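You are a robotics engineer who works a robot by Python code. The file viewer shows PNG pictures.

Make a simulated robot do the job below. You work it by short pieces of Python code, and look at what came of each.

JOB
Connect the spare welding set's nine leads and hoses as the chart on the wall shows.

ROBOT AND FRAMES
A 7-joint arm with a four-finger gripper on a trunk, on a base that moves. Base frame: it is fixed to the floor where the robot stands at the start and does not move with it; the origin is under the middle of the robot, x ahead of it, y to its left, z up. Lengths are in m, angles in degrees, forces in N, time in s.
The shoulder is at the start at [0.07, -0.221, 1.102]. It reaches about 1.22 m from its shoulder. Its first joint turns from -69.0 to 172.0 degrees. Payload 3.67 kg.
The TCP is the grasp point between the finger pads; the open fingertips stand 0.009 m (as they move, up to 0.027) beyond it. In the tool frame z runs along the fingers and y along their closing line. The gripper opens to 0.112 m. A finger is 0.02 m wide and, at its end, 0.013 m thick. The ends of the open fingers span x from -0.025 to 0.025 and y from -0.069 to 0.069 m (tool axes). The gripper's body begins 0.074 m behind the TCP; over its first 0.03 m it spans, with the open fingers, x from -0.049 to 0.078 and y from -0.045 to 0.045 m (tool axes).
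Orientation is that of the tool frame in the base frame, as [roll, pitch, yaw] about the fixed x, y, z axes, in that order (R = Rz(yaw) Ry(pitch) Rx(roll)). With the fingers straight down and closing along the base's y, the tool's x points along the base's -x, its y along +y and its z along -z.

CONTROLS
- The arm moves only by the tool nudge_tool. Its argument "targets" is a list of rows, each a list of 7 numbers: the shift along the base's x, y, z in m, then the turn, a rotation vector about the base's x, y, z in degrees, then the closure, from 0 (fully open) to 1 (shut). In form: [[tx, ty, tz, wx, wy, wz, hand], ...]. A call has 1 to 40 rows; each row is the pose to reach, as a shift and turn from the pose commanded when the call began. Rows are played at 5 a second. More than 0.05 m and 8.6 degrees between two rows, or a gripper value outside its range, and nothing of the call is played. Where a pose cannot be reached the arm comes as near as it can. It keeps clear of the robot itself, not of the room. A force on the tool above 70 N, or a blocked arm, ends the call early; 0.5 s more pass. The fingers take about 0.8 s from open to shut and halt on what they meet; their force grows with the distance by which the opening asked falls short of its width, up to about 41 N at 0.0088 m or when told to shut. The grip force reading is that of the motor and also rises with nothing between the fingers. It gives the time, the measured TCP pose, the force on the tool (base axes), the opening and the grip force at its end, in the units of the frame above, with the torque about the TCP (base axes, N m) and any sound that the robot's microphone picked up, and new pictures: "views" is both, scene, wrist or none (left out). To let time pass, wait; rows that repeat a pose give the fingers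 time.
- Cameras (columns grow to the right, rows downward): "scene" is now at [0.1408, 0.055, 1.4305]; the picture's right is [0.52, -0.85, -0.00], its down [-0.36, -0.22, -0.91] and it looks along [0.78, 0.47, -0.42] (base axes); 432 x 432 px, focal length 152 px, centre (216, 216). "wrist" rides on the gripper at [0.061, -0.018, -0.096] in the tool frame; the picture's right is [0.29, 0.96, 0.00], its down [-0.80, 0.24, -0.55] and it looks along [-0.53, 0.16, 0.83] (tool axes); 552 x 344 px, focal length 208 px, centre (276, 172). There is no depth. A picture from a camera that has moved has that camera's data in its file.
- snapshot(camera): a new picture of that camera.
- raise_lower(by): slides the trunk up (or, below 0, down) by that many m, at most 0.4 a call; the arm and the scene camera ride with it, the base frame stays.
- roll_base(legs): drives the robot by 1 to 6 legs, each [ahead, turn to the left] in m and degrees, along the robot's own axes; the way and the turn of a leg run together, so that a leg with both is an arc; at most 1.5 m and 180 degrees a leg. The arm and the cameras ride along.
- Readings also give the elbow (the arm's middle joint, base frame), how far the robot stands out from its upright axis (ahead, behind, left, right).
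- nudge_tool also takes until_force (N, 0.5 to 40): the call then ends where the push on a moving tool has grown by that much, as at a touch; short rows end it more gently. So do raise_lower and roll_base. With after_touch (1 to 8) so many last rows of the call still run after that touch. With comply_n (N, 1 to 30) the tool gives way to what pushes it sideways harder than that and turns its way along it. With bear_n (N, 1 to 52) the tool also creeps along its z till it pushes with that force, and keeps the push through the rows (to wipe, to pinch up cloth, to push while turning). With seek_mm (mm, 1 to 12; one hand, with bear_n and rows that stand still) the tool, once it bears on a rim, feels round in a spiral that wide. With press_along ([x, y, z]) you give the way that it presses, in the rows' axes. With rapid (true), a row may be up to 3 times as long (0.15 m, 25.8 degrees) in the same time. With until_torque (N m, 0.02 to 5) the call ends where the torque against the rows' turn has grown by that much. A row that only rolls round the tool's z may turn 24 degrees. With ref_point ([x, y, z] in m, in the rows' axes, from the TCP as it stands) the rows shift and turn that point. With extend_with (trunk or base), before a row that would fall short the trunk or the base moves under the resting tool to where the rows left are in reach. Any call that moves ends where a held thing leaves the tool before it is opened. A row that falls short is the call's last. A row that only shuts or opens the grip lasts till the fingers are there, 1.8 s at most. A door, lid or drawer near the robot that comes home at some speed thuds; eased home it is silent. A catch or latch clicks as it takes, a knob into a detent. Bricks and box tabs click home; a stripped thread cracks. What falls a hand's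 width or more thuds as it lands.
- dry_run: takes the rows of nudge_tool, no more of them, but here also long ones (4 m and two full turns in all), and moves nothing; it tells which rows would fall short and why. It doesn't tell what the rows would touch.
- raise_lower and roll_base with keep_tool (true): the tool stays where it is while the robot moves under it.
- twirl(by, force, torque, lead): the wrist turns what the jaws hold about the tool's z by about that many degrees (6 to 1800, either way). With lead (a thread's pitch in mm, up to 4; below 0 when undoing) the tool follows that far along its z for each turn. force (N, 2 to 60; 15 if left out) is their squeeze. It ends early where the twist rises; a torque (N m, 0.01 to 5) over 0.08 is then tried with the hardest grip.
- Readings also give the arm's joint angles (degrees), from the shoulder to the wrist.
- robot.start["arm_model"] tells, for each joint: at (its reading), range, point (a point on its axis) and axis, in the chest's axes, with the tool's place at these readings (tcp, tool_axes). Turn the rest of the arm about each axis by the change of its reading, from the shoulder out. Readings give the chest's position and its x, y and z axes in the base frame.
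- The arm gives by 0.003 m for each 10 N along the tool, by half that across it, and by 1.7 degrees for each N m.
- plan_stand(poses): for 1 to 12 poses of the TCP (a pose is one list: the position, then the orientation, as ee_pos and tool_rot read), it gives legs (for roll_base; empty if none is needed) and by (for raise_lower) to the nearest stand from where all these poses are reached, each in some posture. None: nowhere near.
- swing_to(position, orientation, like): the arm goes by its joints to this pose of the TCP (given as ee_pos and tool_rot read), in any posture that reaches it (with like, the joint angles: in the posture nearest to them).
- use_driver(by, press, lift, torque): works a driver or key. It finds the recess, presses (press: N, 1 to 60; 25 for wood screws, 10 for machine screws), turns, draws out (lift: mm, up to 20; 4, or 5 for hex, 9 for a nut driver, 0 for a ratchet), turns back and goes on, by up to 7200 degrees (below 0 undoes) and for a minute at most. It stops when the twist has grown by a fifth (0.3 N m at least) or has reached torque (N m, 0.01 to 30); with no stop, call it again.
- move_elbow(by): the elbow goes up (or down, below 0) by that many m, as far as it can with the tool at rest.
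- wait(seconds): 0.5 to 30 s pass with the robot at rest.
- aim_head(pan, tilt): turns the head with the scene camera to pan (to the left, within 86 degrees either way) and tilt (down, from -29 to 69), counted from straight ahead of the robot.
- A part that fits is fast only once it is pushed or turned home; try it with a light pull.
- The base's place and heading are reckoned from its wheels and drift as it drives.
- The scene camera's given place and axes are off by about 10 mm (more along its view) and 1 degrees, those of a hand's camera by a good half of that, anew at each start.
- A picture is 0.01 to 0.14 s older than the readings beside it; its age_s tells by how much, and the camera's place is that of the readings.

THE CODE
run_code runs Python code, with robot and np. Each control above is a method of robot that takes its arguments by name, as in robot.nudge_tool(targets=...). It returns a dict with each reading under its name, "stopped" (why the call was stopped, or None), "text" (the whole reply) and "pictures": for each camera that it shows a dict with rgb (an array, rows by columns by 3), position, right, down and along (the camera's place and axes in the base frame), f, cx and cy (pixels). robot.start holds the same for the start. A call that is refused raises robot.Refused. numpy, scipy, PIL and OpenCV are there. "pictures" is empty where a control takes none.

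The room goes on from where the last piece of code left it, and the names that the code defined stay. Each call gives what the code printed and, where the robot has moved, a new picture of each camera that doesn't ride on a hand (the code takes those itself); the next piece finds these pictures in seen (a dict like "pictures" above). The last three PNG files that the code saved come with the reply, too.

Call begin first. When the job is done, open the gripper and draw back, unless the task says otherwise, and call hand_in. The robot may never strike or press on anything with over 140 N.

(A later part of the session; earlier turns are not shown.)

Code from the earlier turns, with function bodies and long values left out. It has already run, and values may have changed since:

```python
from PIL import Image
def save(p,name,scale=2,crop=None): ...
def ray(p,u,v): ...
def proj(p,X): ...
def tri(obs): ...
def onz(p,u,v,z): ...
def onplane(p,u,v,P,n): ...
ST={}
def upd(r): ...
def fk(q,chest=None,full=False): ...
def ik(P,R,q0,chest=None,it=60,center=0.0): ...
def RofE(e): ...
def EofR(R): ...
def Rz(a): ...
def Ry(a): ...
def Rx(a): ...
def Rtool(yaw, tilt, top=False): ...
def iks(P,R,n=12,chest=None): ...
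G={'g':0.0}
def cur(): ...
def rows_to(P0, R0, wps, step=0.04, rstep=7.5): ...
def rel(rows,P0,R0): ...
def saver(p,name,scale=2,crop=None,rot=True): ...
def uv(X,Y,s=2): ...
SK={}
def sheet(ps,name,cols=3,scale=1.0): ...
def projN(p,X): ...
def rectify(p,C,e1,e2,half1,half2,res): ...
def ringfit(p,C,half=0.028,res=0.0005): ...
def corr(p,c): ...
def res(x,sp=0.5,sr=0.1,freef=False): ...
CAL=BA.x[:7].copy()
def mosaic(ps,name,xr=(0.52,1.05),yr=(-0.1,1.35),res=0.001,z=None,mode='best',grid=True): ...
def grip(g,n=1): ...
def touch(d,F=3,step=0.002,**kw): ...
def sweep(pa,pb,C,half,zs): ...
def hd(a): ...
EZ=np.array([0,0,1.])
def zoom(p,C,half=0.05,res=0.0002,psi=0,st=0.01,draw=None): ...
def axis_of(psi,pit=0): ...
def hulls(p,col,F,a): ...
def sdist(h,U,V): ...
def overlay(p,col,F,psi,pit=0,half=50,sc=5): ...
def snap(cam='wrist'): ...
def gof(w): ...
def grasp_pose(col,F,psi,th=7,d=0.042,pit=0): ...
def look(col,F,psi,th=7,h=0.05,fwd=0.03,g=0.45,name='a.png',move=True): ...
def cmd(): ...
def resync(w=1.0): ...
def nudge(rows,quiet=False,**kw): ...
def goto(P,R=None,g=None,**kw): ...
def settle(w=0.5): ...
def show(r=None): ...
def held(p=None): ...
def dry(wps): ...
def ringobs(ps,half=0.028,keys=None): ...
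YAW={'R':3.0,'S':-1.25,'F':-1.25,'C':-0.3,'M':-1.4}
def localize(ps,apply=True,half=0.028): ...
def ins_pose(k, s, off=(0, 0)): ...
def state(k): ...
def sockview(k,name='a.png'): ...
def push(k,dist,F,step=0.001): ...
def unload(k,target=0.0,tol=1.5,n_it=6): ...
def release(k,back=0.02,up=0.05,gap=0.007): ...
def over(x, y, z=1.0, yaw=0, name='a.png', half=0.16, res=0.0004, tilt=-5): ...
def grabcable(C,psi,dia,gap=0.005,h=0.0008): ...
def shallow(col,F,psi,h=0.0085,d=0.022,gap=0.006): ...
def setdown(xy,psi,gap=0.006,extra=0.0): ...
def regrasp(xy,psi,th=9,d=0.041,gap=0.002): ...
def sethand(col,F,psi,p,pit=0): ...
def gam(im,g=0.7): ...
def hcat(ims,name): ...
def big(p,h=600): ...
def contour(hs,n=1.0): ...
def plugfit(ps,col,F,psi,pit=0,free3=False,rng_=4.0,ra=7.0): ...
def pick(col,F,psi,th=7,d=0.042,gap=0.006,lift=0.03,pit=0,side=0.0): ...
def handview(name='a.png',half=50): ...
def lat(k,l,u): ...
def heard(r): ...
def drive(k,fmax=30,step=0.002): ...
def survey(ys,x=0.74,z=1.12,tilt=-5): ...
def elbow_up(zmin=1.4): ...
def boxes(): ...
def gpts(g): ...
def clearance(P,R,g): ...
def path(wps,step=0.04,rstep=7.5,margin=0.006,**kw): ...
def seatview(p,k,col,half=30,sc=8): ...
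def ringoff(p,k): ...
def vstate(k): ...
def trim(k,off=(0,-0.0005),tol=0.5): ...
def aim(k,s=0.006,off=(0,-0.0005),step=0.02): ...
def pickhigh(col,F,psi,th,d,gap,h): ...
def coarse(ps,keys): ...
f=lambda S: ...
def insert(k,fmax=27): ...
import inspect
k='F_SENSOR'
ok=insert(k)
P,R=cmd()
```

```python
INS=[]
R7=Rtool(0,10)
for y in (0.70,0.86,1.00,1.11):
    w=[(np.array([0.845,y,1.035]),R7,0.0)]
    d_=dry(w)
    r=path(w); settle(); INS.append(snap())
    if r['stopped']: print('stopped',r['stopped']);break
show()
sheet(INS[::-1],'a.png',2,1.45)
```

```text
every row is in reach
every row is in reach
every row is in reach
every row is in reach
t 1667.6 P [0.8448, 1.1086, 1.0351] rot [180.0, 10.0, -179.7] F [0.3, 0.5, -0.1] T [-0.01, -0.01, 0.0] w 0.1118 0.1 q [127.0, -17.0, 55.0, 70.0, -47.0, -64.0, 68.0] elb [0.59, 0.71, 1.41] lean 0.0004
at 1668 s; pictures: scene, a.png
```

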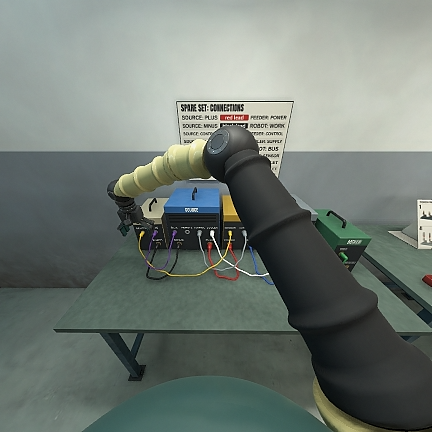

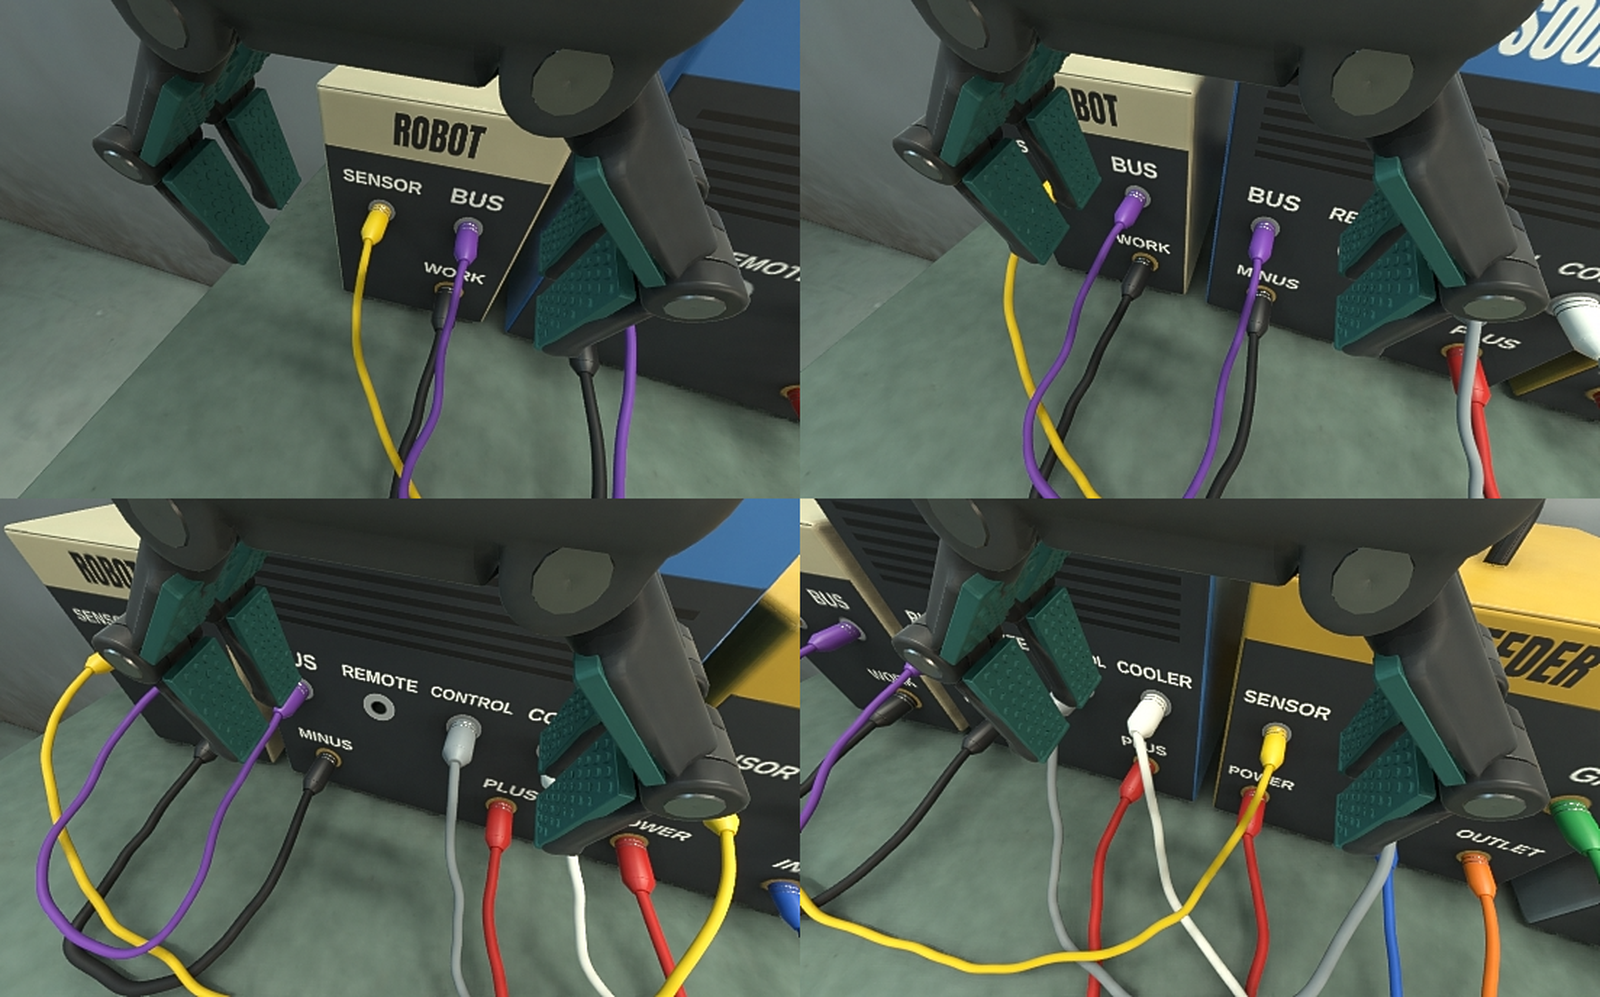

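```python
INS2=[]
for P_ in ((0.84,0.75,1.05),(0.845,0.55,1.035),(0.82,0.46,1.035),(0.81,0.345,1.035)):
    w=[(np.array(P_),R7,0.0)]
    d_=dry(w)
    r=path(w); settle(); INS2.append(snap()); show()
    if r['stopped']: print('stopped',r['stopped']);break
sheet(INS2,'a.png',2,1.45)
```

```text
every row is in reach
t 1670.4 P [0.8399, 0.7496, 1.0494] rot [-179.8, 10.2, 179.9] F [-0.7, -0.6, -0.5] T [0.01, 0.0, -0.05] w 0.1118 0.0 q [138.0, 16.0, 44.0, 105.0, -56.0, -54.0, 62.0] elb [0.54, 0.41, 1.49] lean 0.0003
every row is in reach
t 1672.7 P [0.8445, 0.5498, 1.0354] rot [179.9, 10.2, 179.8] F [0.5, -0.4, -0.2] T [-0.02, 0.02, 0.01] w 0.1118 0.0 q [141.0, 33.0, 35.0, 110.0, -62.0, -55.0, 51.0] elb [0.49, 0.26, 1.46] lean 0.0004
every row is in reach
t 1674.3 P [0.8191, 0.4611, 1.0351] rot [179.9, 9.9, 179.9] F [0.4, 0.6, -0.2] T [-0.05, 0.02, 0.01] w 0.1118 0.1 q [146.0, 42.0, 30.0, 113.0, -65.0, -57.0, 45.0] elb [0.43, 0.19, 1.45] lean 0.0003
every row is in reach
t 1675.9 P [0.8092, 0.3457, 1.0343] rot [180.0, 10.0, -180.0] F [0.4, -0.7, 0.3] T [0.01, 0.02, 0.02] w 0.1118 0.1 q [151.0, 51.0, 23.0, 111.0, -68.0, -60.0, 35.0] elb [0.37, 0.13, 1.41] lean 0.0005
at 1676 s; pictures: scene, a.png
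```

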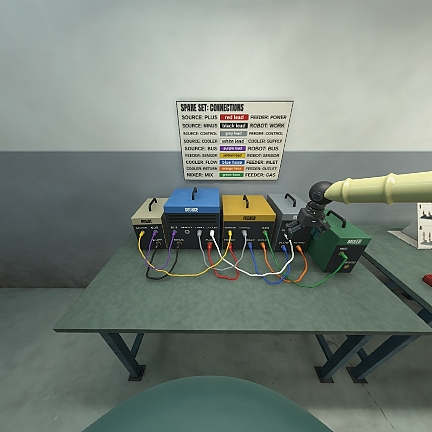

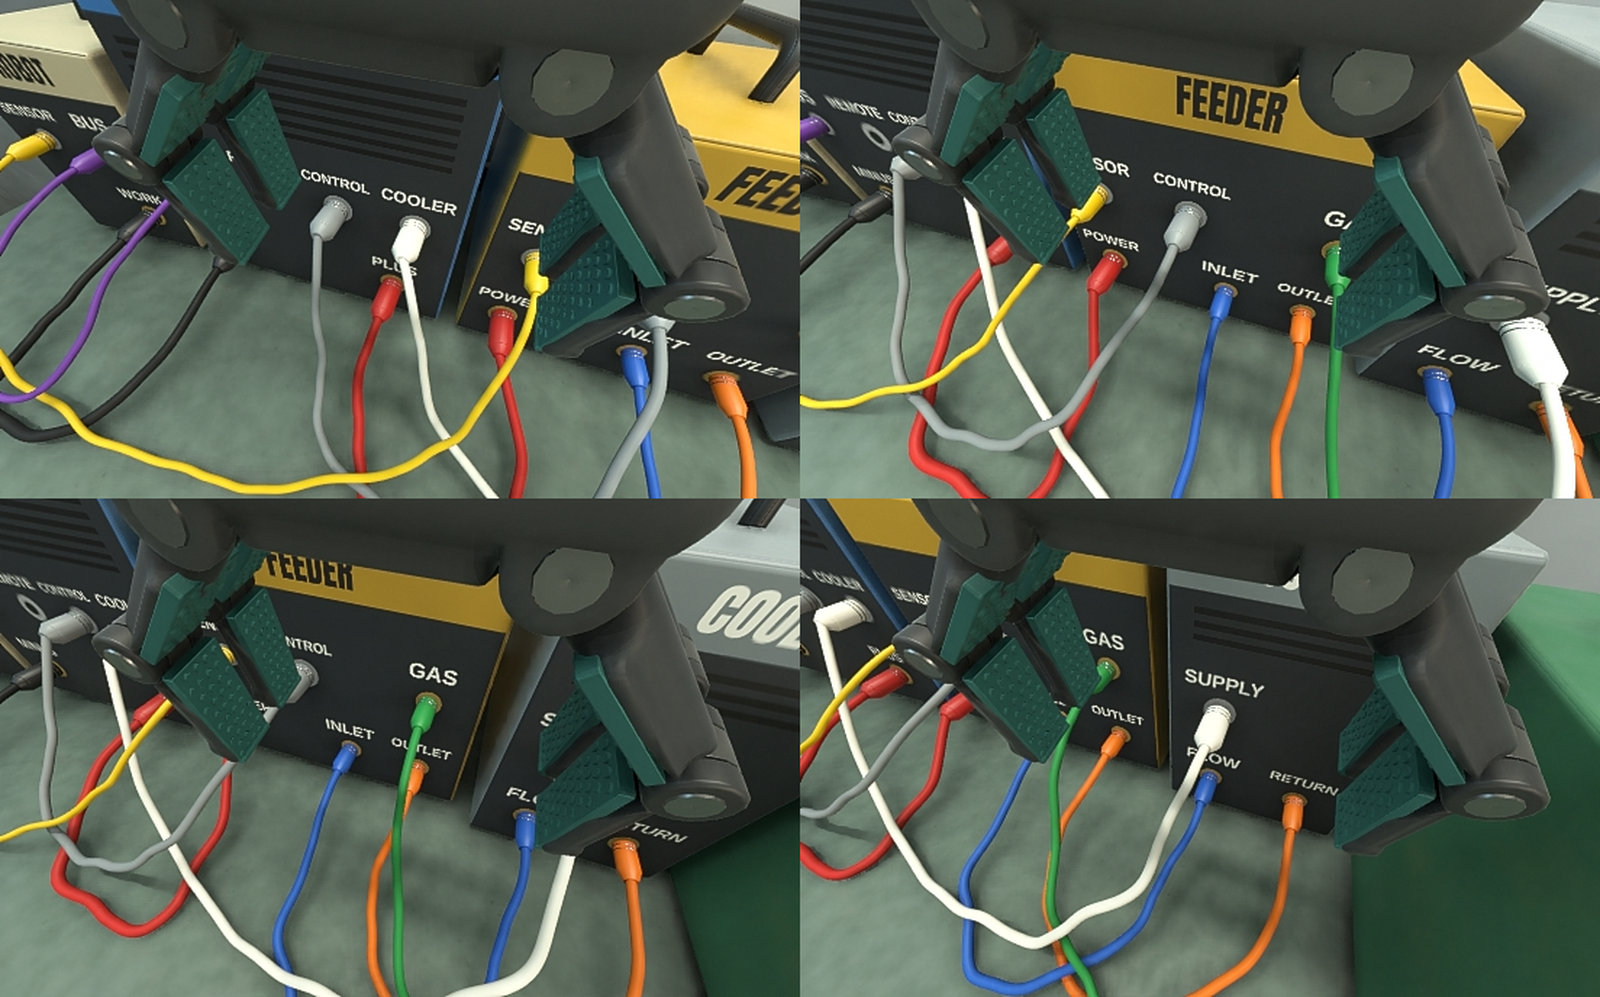

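```python
w=[(np.array([0.72,0.36,1.06]),R7,0.0),(np.array([0.665,0.25,1.04]),Rtool(-25,15),0.0)]
dry(w); r=path(w); settle(); pm=snap(); show()
ALL=INS+INS2+[pm]
conn={'R_SENSOR':'yellow','F_SENSOR':'yellow','R_BUS':'purple','S_BUS':'purple','R_WORK':'black','S_MINUS':'black','S_CONTROL':'grey','F_CONTROL':'grey','S_COOLER':'white','C_SUPPLY':'white','S_PLUS':'red','F_POWER':'red','F_INLET':'blue','C_FLOW':'blue','F_OUTLET':'orange','C_RETURN':'orange','F_GAS':'green','M_MIX':'green'}
sel={'R_SENSOR':INS[3],'F_SENSOR':INS[0],'R_BUS':INS[2],'S_BUS':INS[2],'R_WORK':INS[2],'S_MINUS':INS[1],'S_CONTROL':INS2[0],'F_CONTROL':INS2[1],'S_COOLER':INS[0],'C_SUPPLY':INS2[3],'S_PLUS':INS[1],'F_POWER':INS2[1],'F_INLET':INS2[1],'C_FLOW':INS2[1],'F_OUTLET':INS2[1],'C_RETURN':INS2[2],'F_GAS':INS2[2],'M_MIX':pm}
from PIL import ImageDraw
def proj_(p,X):
    d=np.array(X)-np.array(p['position']);z=d@np.array(p['along'])
    return p['cx']+p['f']*(d@np.array(p['right']))/z,p['cy']+p['f']*(d@np.array(p['down']))/z
tiles=[]
for kk,c in conn.items():
    p=sel[kk];u,v=proj_(p,SK[kk]-hd(YAW[kk[0]])*0.012)
    im=Image.fromarray(np.asarray(p['rgb'])).crop((int(u-26),int(v-26),int(u+26),int(v+26))).rotate(180).resize((260,260),Image.BICUBIC)
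    im=Image.fromarray(gam(np.asarray(im),0.8)); ImageDraw.Draw(im).text((3,3),kk,fill=(255,255,0));tiles.append(np.asarray(im))
Image.fromarray(np.vstack([np.hstack(tiles[i:i+6]) for i in (0,6,12)])).save('b.png')
sheet([pm],'a.png',1,2.0)
```

```text
every row is in reach
LEAN [[0.9999, -0.0104, -0.0007], [0.0104, 0.9999, 0.0049], [0.0006, -0.0049, 1.0]]
t 1678.3 P [0.6661, 0.2502, 1.0402] rot [180.0, 15.1, 155.0] F [0.0, -0.4, 0.3] T [0.04, -0.01, 0.01] w 0.1118 0.0 q [166.0, 86.0, 29.0, 127.0, -92.0, -92.0, 62.0] elb [0.22, 0.01, 1.17] lean 0.001
at 1678 s; pictures: scene, b.png, a.png
```

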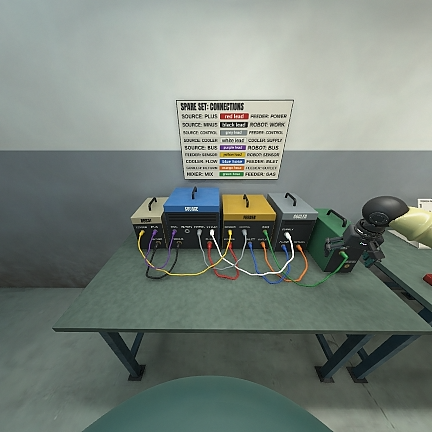

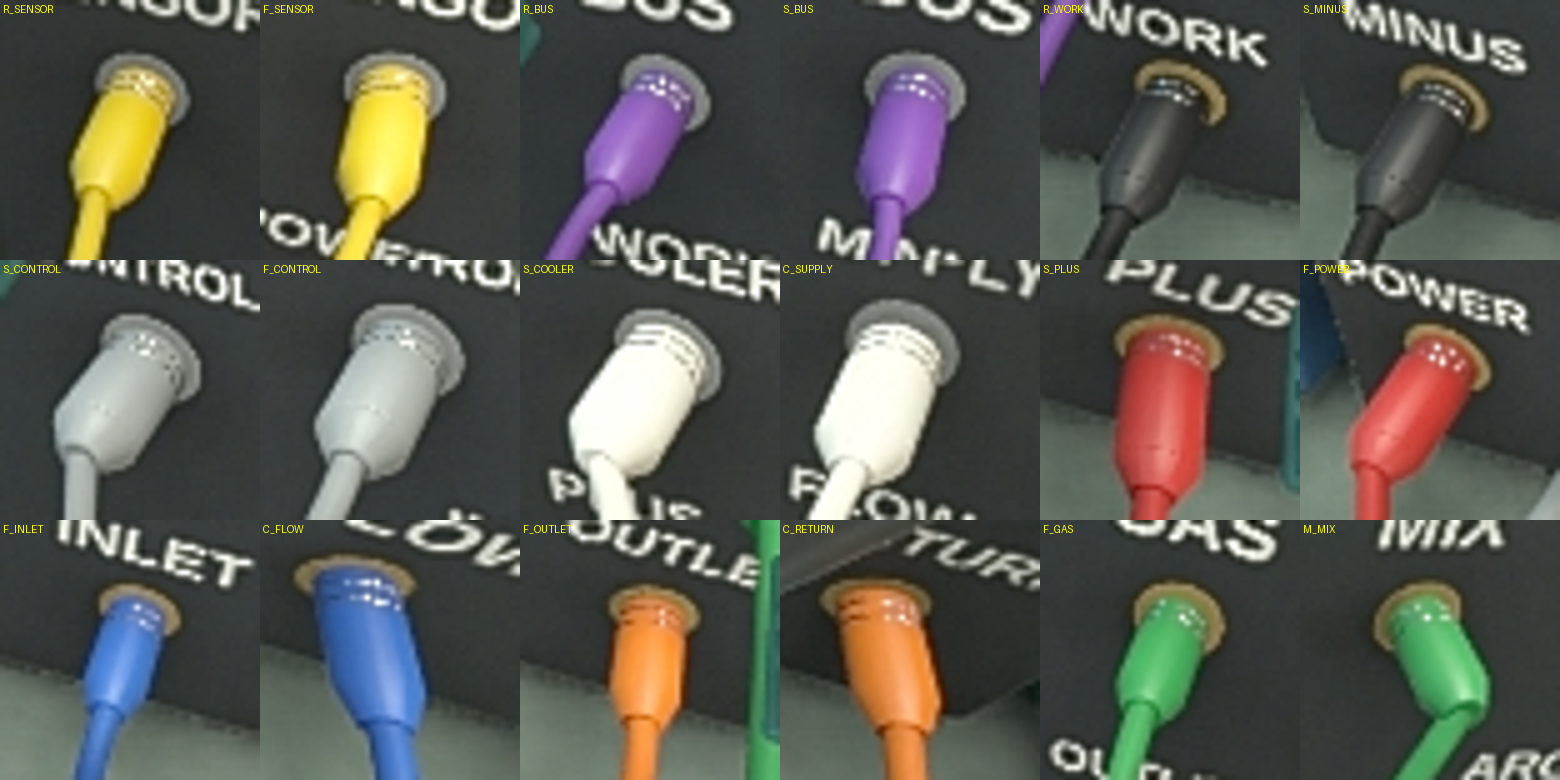

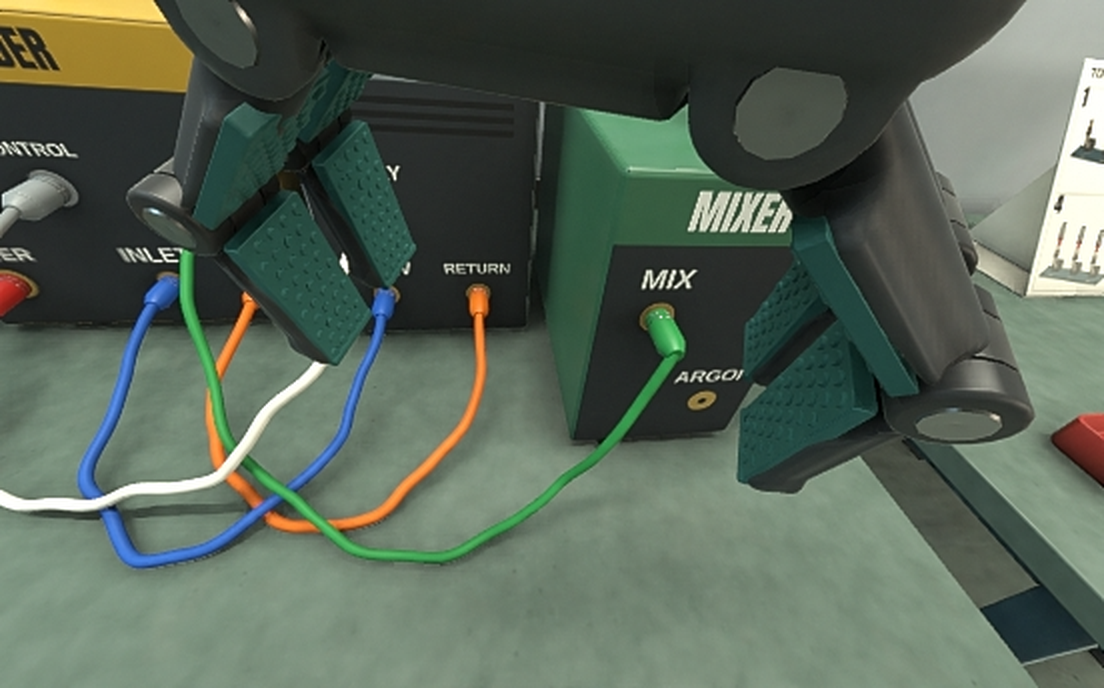

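```python
w=[(np.array([0.72,0.38,1.06]),R7,0.0),(np.array([0.78,0.48,1.05]),R7,0.0)]
dry(w); r=path(w); settle(); show(); print(ST['chest axes'])
CMP={}
for kk in ('C_SUPPLY','S_COOLER'):
    CMP[kk]=[]
    for off,yaw in (((-0.07,0.085,0.06),-55),((-0.085,0.02,0.06),-10)):
        P_=SK[kk]+np.array(off); R_=Rtool(yaw,7)
        print(kk,P_,clearance(P_,R_,0.0)); dry([(P_,R_,0.0)])
```

```text
every row is in reach
t 1681.3 P [0.7806, 0.4828, 1.0502] rot [-180.0, 9.8, -179.8] F [0.3, 0.4, -0.7] T [0.03, -0.01, 0.01] w 0.1118 0.0 q [140.0, 50.0, 44.0, 118.0, -73.0, -68.0, 53.0] elb [0.42, 0.14, 1.38] lean 0.0005
[[0.9999, -0.0105, -0.0001], [0.0105, 0.9999, 0.0005], [0.0001, -0.0005, 1.0]]
C_SUPPLY [0.8434 0.4343 1.0213] 0.02074440170438236
every row is in reach
C_SUPPLY [0.8284 0.3693 1.0213] 0.040763499343760744
every row is in reach
S_COOLER [0.8738 0.8444 1.021 ] -0.004102524806319024
every row is in reach
S_COOLER [0.8588 0.7794 1.021 ] 0.04163560101935475
every row is in reach
at 1681 s; pictures: scene
```

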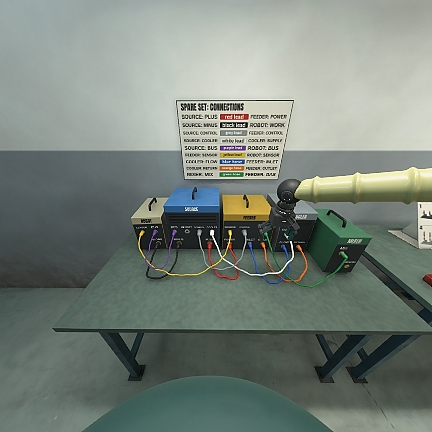

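```python
R7b=Rtool(0,7)
tiles=[]
for kk,corr in (('C_SUPPLY',0.003),('S_COOLER',0.0)):
    CMP[kk]=[];row=[]
    for off in ((-0.085,0.03,0.065),(-0.085,0.13,0.065),(-0.085,0.19,0.065)):
        P_=SK[kk]+np.array(off)+np.array([corr,0,0])
        r=path([(P_,R7b,0.85)]); settle(); p=snap(); CMP[kk].append(p)
        if r['stopped']: raise RuntimeError(r['stopped'])
        u,v=proj_(p,SK[kk]+np.array([corr,0,0])-hd(YAW[kk[0]])*0.012)
        im=Image.fromarray(np.asarray(p['rgb'])).crop((int(u-32),int(v-32),int(u+32),int(v+32))).rotate(180).resize((448,448),Image.BICUBIC)
        ImageDraw.Draw(im).text((3,3),kk,fill=(255,255,0));row.append(np.asarray(im))
    tiles.append(np.hstack(row))
Image.fromarray(np.vstack(tiles)).save('b.png'); show()
```

```text
Traceback (most recent call last):
  File "code139", line 7, in <module>
    r=path([(P_,R7b,0.85)]); settle(); p=snap(); CMP[kk].append(p)
                                         ~~~~^^
  File "code22", line 9, in snap
    q=corr(p,CAL);R2=np.c_[q['right'],q['down'],q['along']]@HEr.T;P2=q['position']-R2@HEp
TypeError: 'float' object is not callable
at 1684 s; pictures: scene
```

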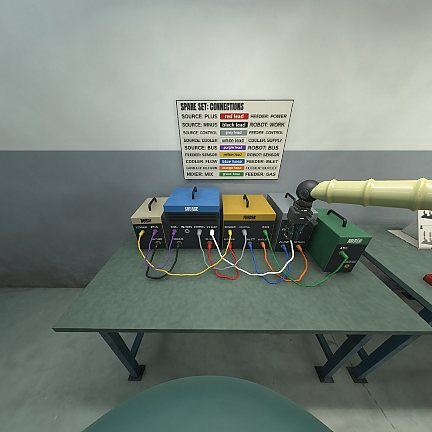

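```python
import linecache,re
found=[]
for name,v in list(linecache.cache.items()):
    if str(name).startswith('code') and len(v)>=3:
        src=''.join(v[2])
        for m in re.finditer(r'^def corr\(.*\n(?:[ \t]+.*\n)*',src,flags=re.M): found.append((name,m.group(0)))
for f_ in found: print(f_[0]);print(f_[1])
print(CAL)
```

```text
code14
[-1.0558 -3.4368 -2.6964  0.6067 -0.489  -0.3118  0.    ]
at 1684 s; pictures: none, as the robot has not moved
```

```python
exec(found[-1][1],globals())
tiles=[]
for kk,sh_ in (('C_SUPPLY',0.003),('S_COOLER',0.0)):
    CMP[kk]=[];row_=[]
    for off_ in ((-0.085,0.03,0.065),(-0.085,0.13,0.065),(-0.085,0.19,0.065)):
        P_=SK[kk]+np.array(off_)+np.array([sh_,0,0])
        r=path([(P_,R7b,0.85)]); settle(); p=snap(); CMP[kk].append(p)
        if r['stopped']: raise RuntimeError(r['stopped'])
        u,v=proj_(p,SK[kk]+np.array([sh_,0,0])-hd(YAW[kk[0]])*0.012)
        im=Image.fromarray(np.asarray(p['rgb'])).crop((int(u-32),int(v-32),int(u+32),int(v+32))).rotate(180).resize((448,448),Image.BICUBIC)
        ImageDraw.Draw(im).text((3,3),kk,fill=(255,255,0));row_.append(np.asarray(im))
    tiles.append(np.hstack(row_))
Image.fromarray(np.vstack(tiles)).save('b.png'); show()
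```

```text
t 1693.9 P [0.8579, 0.9484, 1.0275] rot [-179.7, 7.0, -179.9] F [0.0, -0.4, 0.6] T [0.03, 0.02, -0.04] w 0.017 0.1 q [124.0, 2.0, 60.0, 86.0, -58.0, -66.0, 70.0] elb [0.63, 0.54, 1.4] lean 0.0003
at 1694 s; pictures: scene, b.png
```

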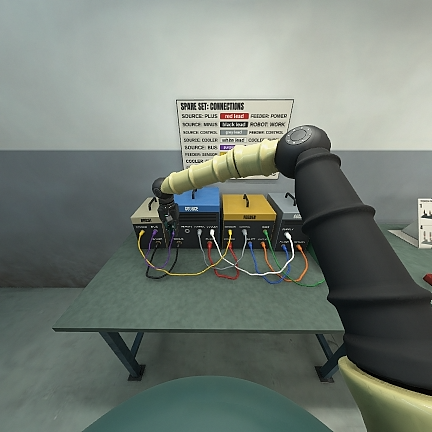

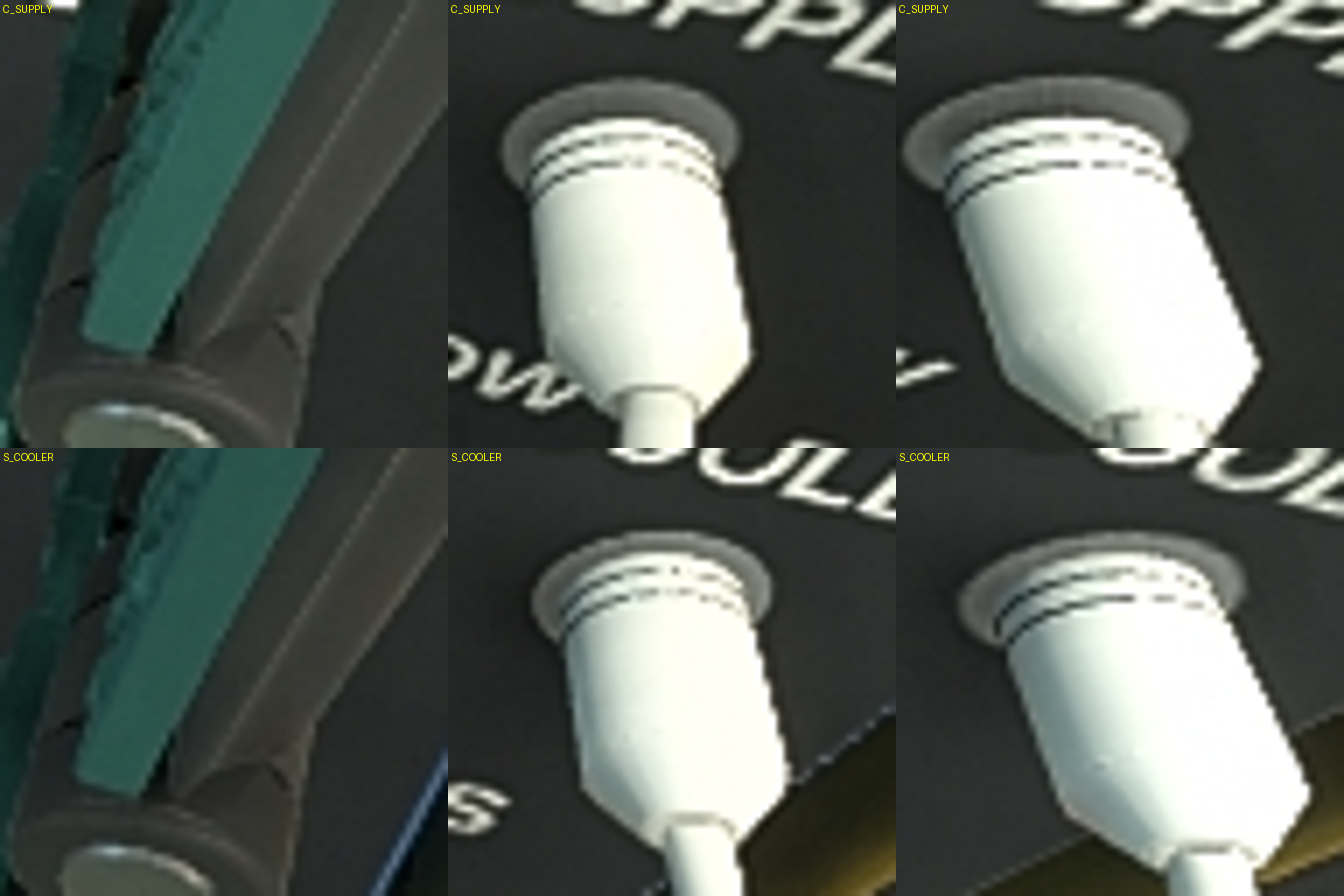

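```python
SKc={a:b.copy() for a,b in SK.items()}
for a in SKc:
    if a[0]=='C': SKc[a][0]+=0.003
def sideshot(kk,dy_,dx_=-0.085):
    P_=np.array([SKc[kk][0]+dx_,SKc[kk][1]+dy_,1.026])
    r=path([(P_,R7b,0.85)]); settle(); p=snap()
    if r['stopped']: raise RuntimeError(r['stopped'])
    return p
def tile(p,kk,half=24,sz=384,lab=''):
    u,v=proj_(p,SKc[kk]-hd(YAW[kk[0]])*0.008)
    im=Image.fromarray(np.asarray(p['rgb'])).crop((int(u-half),int(v-half),int(u+half),int(v+half))).rotate(180).resize((sz,sz),Image.BICUBIC)
    im=Image.fromarray(gam(np.asarray(im),0.85))
    ImageDraw.Draw(im).text((3,3),kk+lab,fill=(255,255,0));return np.asarray(im)
SS={}
for kk,dy_ in (('R_SENSOR',-0.10),('R_BUS',-0.10),('R_WORK',-0.10),('S_CONTROL',0.15),('S_PLUS',0.15),('S_BUS',-0.10),('S_MINUS',-0.10),('F_POWER',0.15),('F_CONTROL',0.15),('F_INLET',0.15),('F_OUTLET',0.15),('F_GAS',0.15),('F_SENSOR',-0.10),('C_FLOW',0.15),('C_RETURN',0.15)):
    SS[kk]=sideshot(kk,dy_)
show()
prs=[('R_SENSOR','F_SENSOR'),('R_BUS','S_BUS'),('R_WORK','S_MINUS'),('S_CONTROL','F_CONTROL')]
Image.fromarray(np.vstack([np.hstack([tile(SS[q_[i]],q_[i]) for q_ in prs]) for i in (0,1)])).save('a.png')
SS['M_MIX']=pm
prs=[('S_PLUS','F_POWER'),('F_INLET','C_FLOW'),('F_OUTLET','C_RETURN'),('F_GAS','M_MIX')]
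Image.fromarray(np.vstack([np.hstack([tile(SS[q_[i]],q_[i]) for q_ in prs]) for i in (0,1)])).save('b.png')
```

```text
t 1713.7 P [0.8306, 0.4131, 1.0257] rot [-179.9, 7.1, 180.0] F [0.2, -0.2, 0.3] T [0.0, -0.01, 0.02] w 0.017 0.1 q [137.0, 52.0, 42.0, 109.0, -72.0, -70.0, 43.0] elb [0.43, 0.13, 1.36] lean 0.0005
at 1714 s; pictures: scene, a.png, b.png
```

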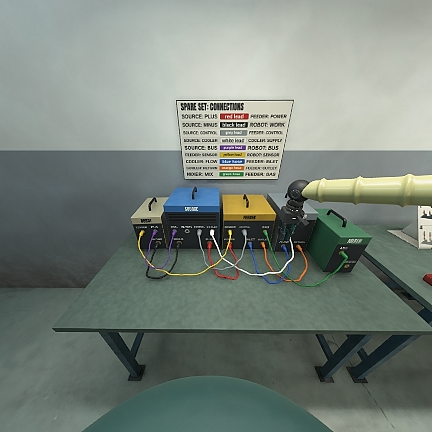

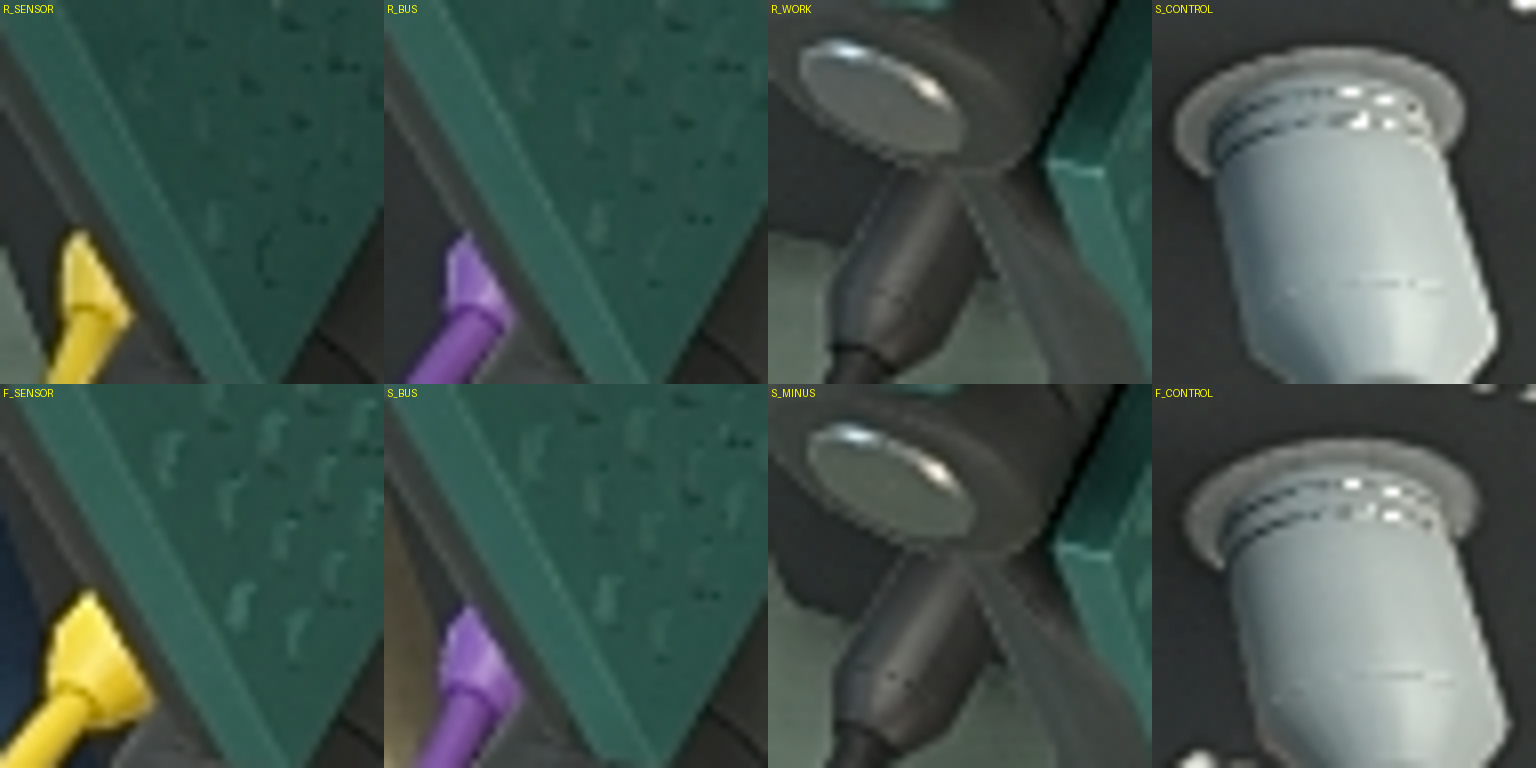

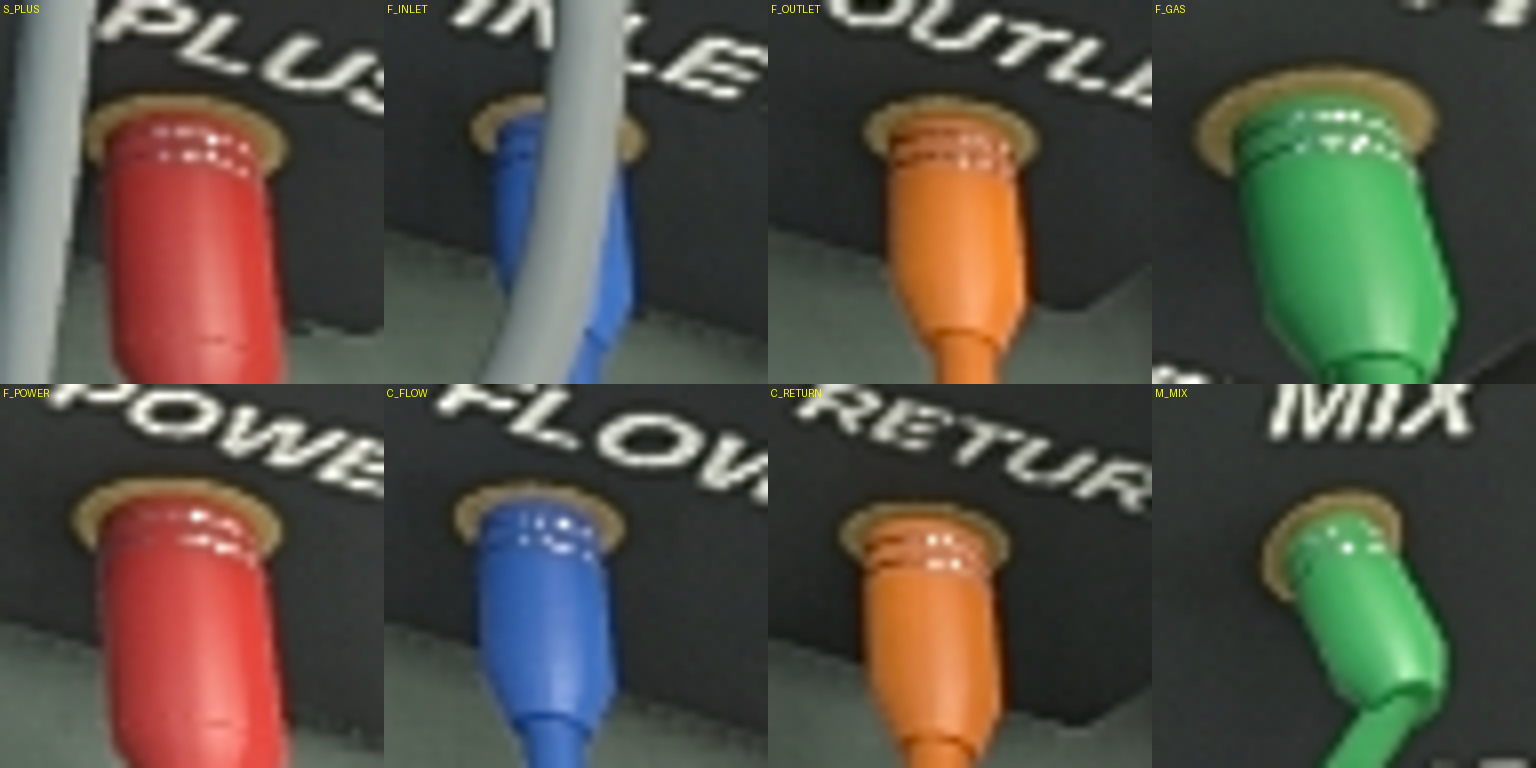

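```python
names=[n_ for n_,v_ in globals().items() if inspect.isfunction(v_)]
k='C_SUPPLY'; n_=hd(YAW['C']); Rg=Rtool(YAW['C'],14); gg=gof(0.021+0.016)
SK[k]=SKc[k].copy()
Pg=SK[k]-n_*(0.040+0.0025)+EZ*0.0145
print(Pg,clearance(Pg,Rg,gg),clearance(Pg+n_*0.003,Rg,0.8))
w=[(Pg+np.array([-0.02,0,0.055]),Rg,gg),(Pg+np.array([-0.004,0,0.035]),Rg,gg)]
dry(w+[(Pg,Rg,gg)]); r=path(w,step=0.02); settle(); p=snap(); show()
x_,q_=ringoff(p,k); print(x_,q_)
hcat([gam(big(p,500),0.8),gam(overlay(p,'white',SK[k]-n_*0.0025,YAW['C'],half=42,sc=6),0.8)],'a.png')
```

```text
[0.8739 0.3492 0.9758] 0.008576154754601805 0.005576154754601802
every row is in reach
t 1716.4 P [0.8707, 0.3506, 1.01] rot [179.9, 13.6, 180.0] F [-0.5, 0.5, 0.4] T [-0.02, -0.02, 0.01] w 0.0372 0.1 q [136.0, 56.0, 41.0, 105.0, -77.0, -65.0, 38.0] elb [0.42, 0.11, 1.33] lean 0.0006
[ 3.8864 -1.779 ] 48.89595031738281
at 1716 s; pictures: scene, a.png
```

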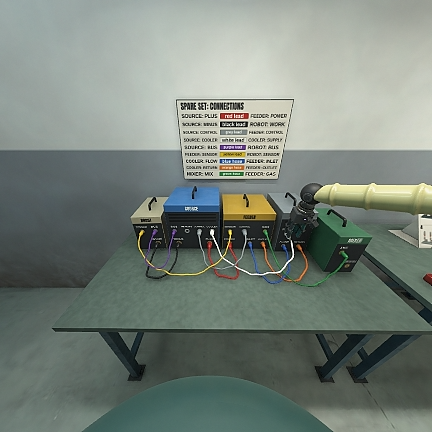

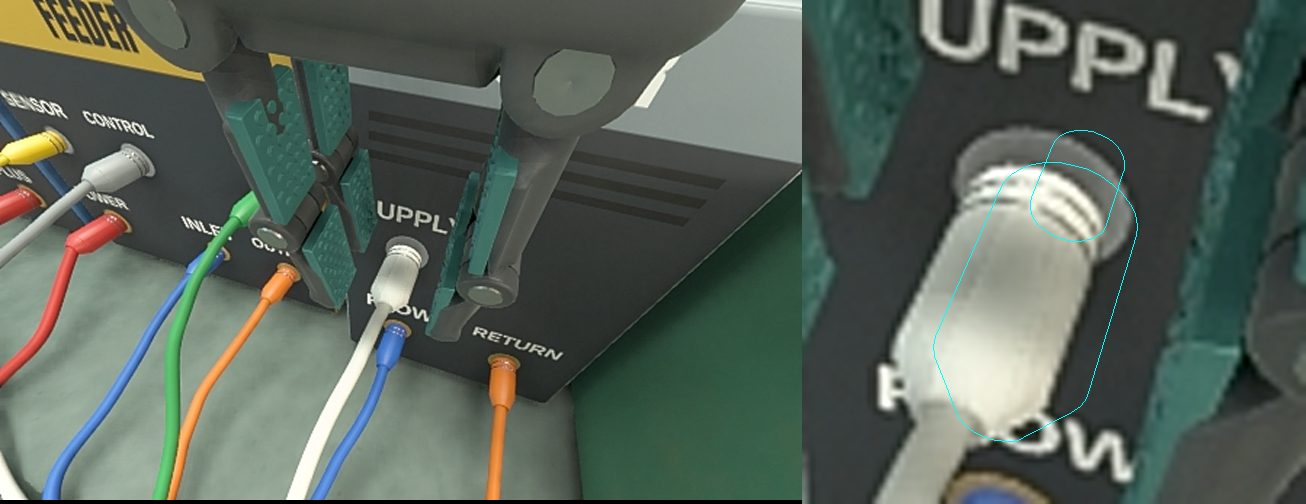

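```python
SK[k]=SK[k]+hd(YAW['C']+90)*0.0042-n_*0.0015
Pg=SK[k]-n_*(0.040+0.0025)+EZ*0.0145
goto(Pg+np.array([-0.002,0,0.028]),Rg,gg,step=0.01); settle(); p=snap(); resync(0.5); x_,q_=ringoff(p,k); print(x_,q_); show()
r=goto(Pg,Rg,gg,step=0.003,until_force=3.0); settle(); p=snap(); show()
x_,q_=ringoff(p,k); print(x_,q_, 'plug in tool', p['R'].T@(SK[k]-n_*0.0025+hd(90)*x_[0]/1e3-p['P']))
hcat([gam(big(p,500),0.8),gam(overlay(p,'white',SK[k]-n_*0.0025,YAW['C'],half=50,sc=5),0.8)],'a.png')
```

```text
[ 0.5931 -0.2773] 51.36863327026367
t 1717.8 P [0.871, 0.3546, 1.0034] rot [179.9, 14.1, 180.0] F [0.7, 0.6, -0.6] T [-0.01, -0.02, 0.02] w 0.0372 0.0 q [136.0, 56.0, 40.0, 106.0, -78.0, -64.0, 39.0] elb [0.42, 0.11, 1.33] lean 0.0007
t 1720.8 P [0.8727, 0.3526, 0.9761] rot [179.9, 14.1, 180.0] F [0.2, -0.9, 1.1] T [-0.02, 0.03, -0.02] w 0.0372 0.0 q [134.0, 56.0, 39.0, 106.0, -80.0, -61.0, 39.0] elb [0.42, 0.11, 1.32] lean 0.0006
[-0.1799 -0.2214] 47.11476516723633 plug in tool [-0.0348  0.0007  0.024 ]
at 1721 s; pictures: scene, a.png
```

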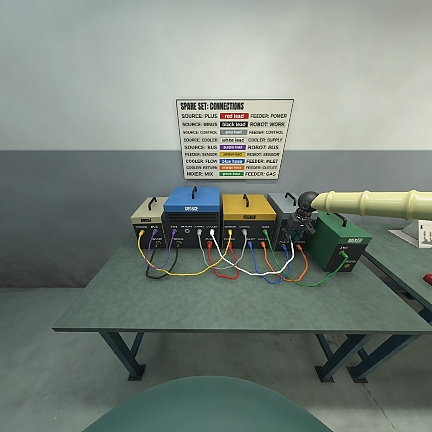

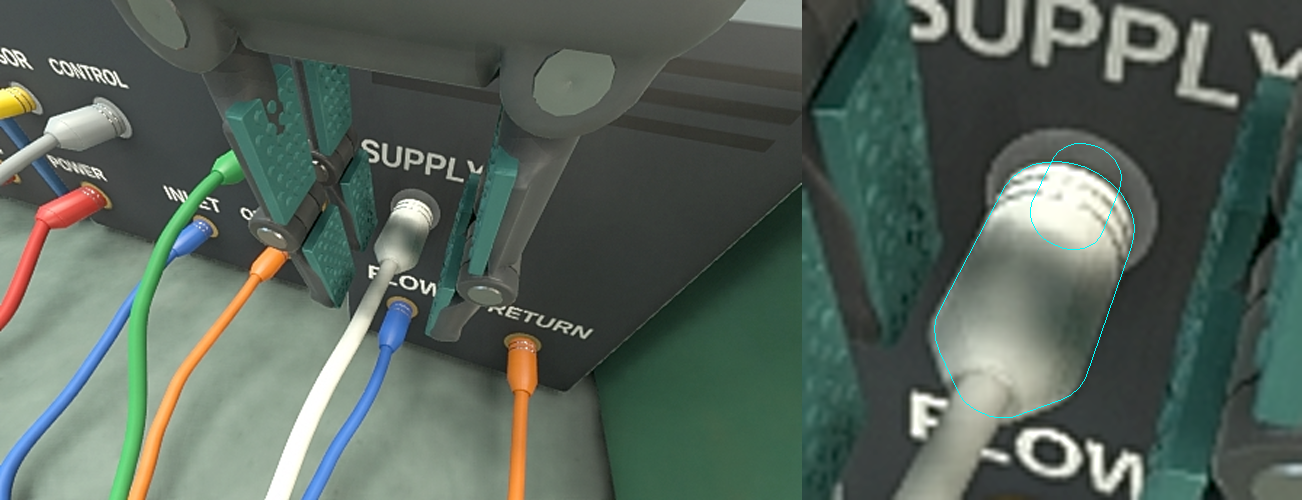

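```python
nudge([[0,0,0,0,0,0,gof(0.021+0.003)]]); nudge([[0,0,0,0,0,0,gof(0.021-0.002)]]); show(); grip(1.0); settle(0); p=snap(); show()
sethand('white',SK[k]-n_*0.0025,YAW['C'],p); G['dx']=0; state(k)
for i in range(14):
    f_=np.array(ST['force'])+[0,0,0.7]; l_=hd(YAW['C']+90)
    c_=l_*np.clip((f_@l_)/6000,-0.0005,0.0005)*(abs(f_@l_)>2)+EZ*np.clip(f_[2]/6000,-0.0005,0.0005)*(abs(f_[2])>2)
    r=nudge([list(map(float,np.r_[n_*0.001+c_,0,0,0,G['g']]))]*2,quiet=True); s_=state(k)
    if heard(r): print(heard(r))
    if -np.array(ST['force'])@n_>21 or s_[0]>15 or r['stopped']: break
unload(k); sockview(k,'a.png')
```

```text
t 1722.1 P [0.872, 0.3528, 0.9763] rot [-179.8, 13.9, -179.5] F [-1.9, 2.9, 0.1] T [0.03, 0.04, 0.13] w 0.0204 4.6 q [133.0, 56.0, 40.0, 106.0, -80.0, -62.0, 39.0] elb [0.42, 0.11, 1.32] lean 0.0005
t 1723.2 P [0.8718, 0.3531, 0.9768] rot [179.9, 13.7, -179.2] F [0.4, 4.8, 0.6] T [0.05, 0.09, 0.2] w 0.0204 37.5 q [133.0, 56.0, 40.0, 106.0, -80.0, -62.0, 39.0] elb [0.42, 0.11, 1.32] lean 0.0003
in hand [-0.0357  0.      0.0247] [-0.9714  0.      0.2373]
tip depth/left/up mm [10.5  0.4  0. ] of 13.0 F [0.4 4.8 0.6] T [0.05, 0.09, 0.2] w 0.0204
tip depth/left/up mm [10.9 -0.3 -0.5] of 13.0 F [-3.3  3.3  1. ] T [0.03, 0.03, 0.15] w 0.0204
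tip depth/left/up mm [10.8 -0.4 -0.7] of 13.0 F [-6.3  2.4  0.1] T [0.06, 0.1, 0.04] w 0.0204
tip depth/left/up mm [11.  -0.3 -0.6] of 13.0 F [-10.3  -0.3   1.9] T [-0.03, 0.05, -0.07] w 0.0204
tip depth/left/up mm [12.3  0.9  0. ] of 13.0 F [-9.9  1.4 -1. ] T [0.02, 0.16, 0.05] w 0.0204
tip depth/left/up mm [12.8  1.  -0.8] of 13.0 F [-11.6   0.5   1.1] T [0.01, 0.18, -0.06] w 0.0204
tip depth/left/up mm [12.8  1.  -0.8] of 13.0 F [-13.3   2.1   0.6] T [0.05, 0.31, 0.02] w 0.0204
tip depth/left/up mm [12.8  1.1 -0.8] of 13.0 F [-17.9   0.3   0.9] T [0.01, 0.28, -0.11] w 0.0204
tip depth/left/up mm [12.9  1.1 -0.9] of 13.0 F [-20.6  -0.2  -0.1] T [-0.03, 0.33, -0.13] w 0.0204
tip depth/left/up mm [13.   1.2 -0.8] of 13.0 F [-19.9  -0.1   1.5] T [-0.02, 0.32, -0.13] w 0.0204
tip depth/left/up mm [13.7  1.4 -1. ] of 13.0 F [-26.5  -0.7   0. ] T [-0.02, 0.59, -0.15] w 0.0204
tip depth/left/up mm [13.8  1.3 -0.4] of 13.0 F [-1.  -0.3 -0.3] T [-0.03, 0.17, -0.09] w 0.0204
at 1730 s; pictures: scene, a.png
```

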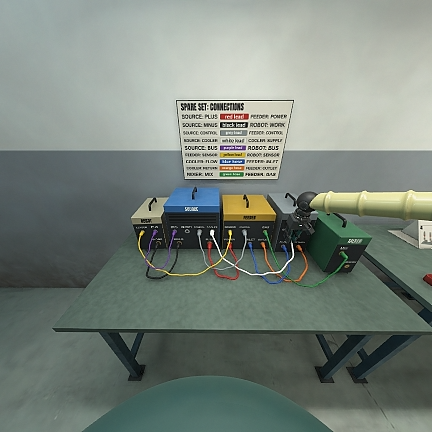

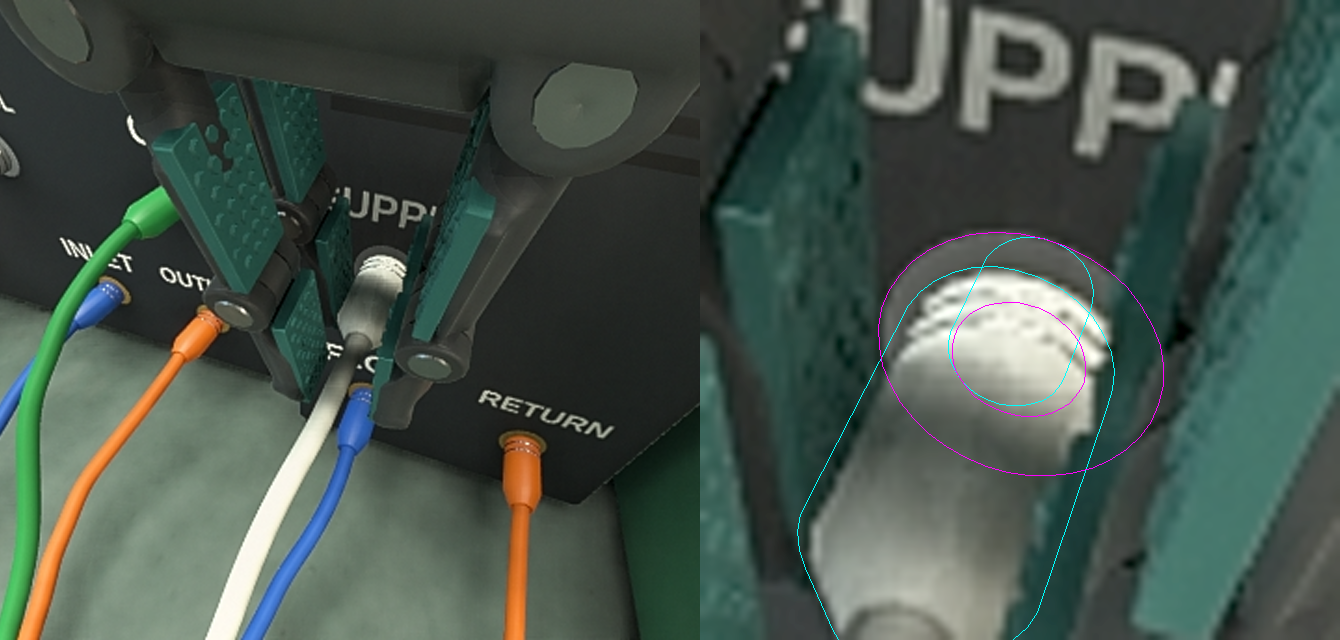

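```python
release(k,gap=0.007)
SKc[k]=SK[k].copy()
CMP2=[];row_=[]
for off_ in ((-0.085,0.13,0.065),(-0.085,0.19,0.065)):
    r=path([(SK[k]+np.array(off_),R7b,0.85)]); settle(); CMP2.append(snap())
rows_=[np.hstack([tile(CMP['C_SUPPLY'][i+1],'C_SUPPLY',28,448,' before'),tile(CMP2[i],'C_SUPPLY',28,448,' after'),tile(CMP['S_COOLER'][i+1],'S_COOLER',28,448)]) for i in (0,1)]
Image.fromarray(np.vstack(rows_)).save('b.png'); show()
```

```text
t 1735.9 P [0.8281, 0.5426, 1.0267] rot [180.0, 7.1, 180.0] F [0.2, -1.0, 0.0] T [0.0, -0.01, -0.04] w 0.0165 0.0 q [134.0, 41.0, 47.0, 111.0, -69.0, -66.0, 54.0] elb [0.49, 0.21, 1.39] lean 0.0008
at 1736 s; pictures: scene, b.png
```

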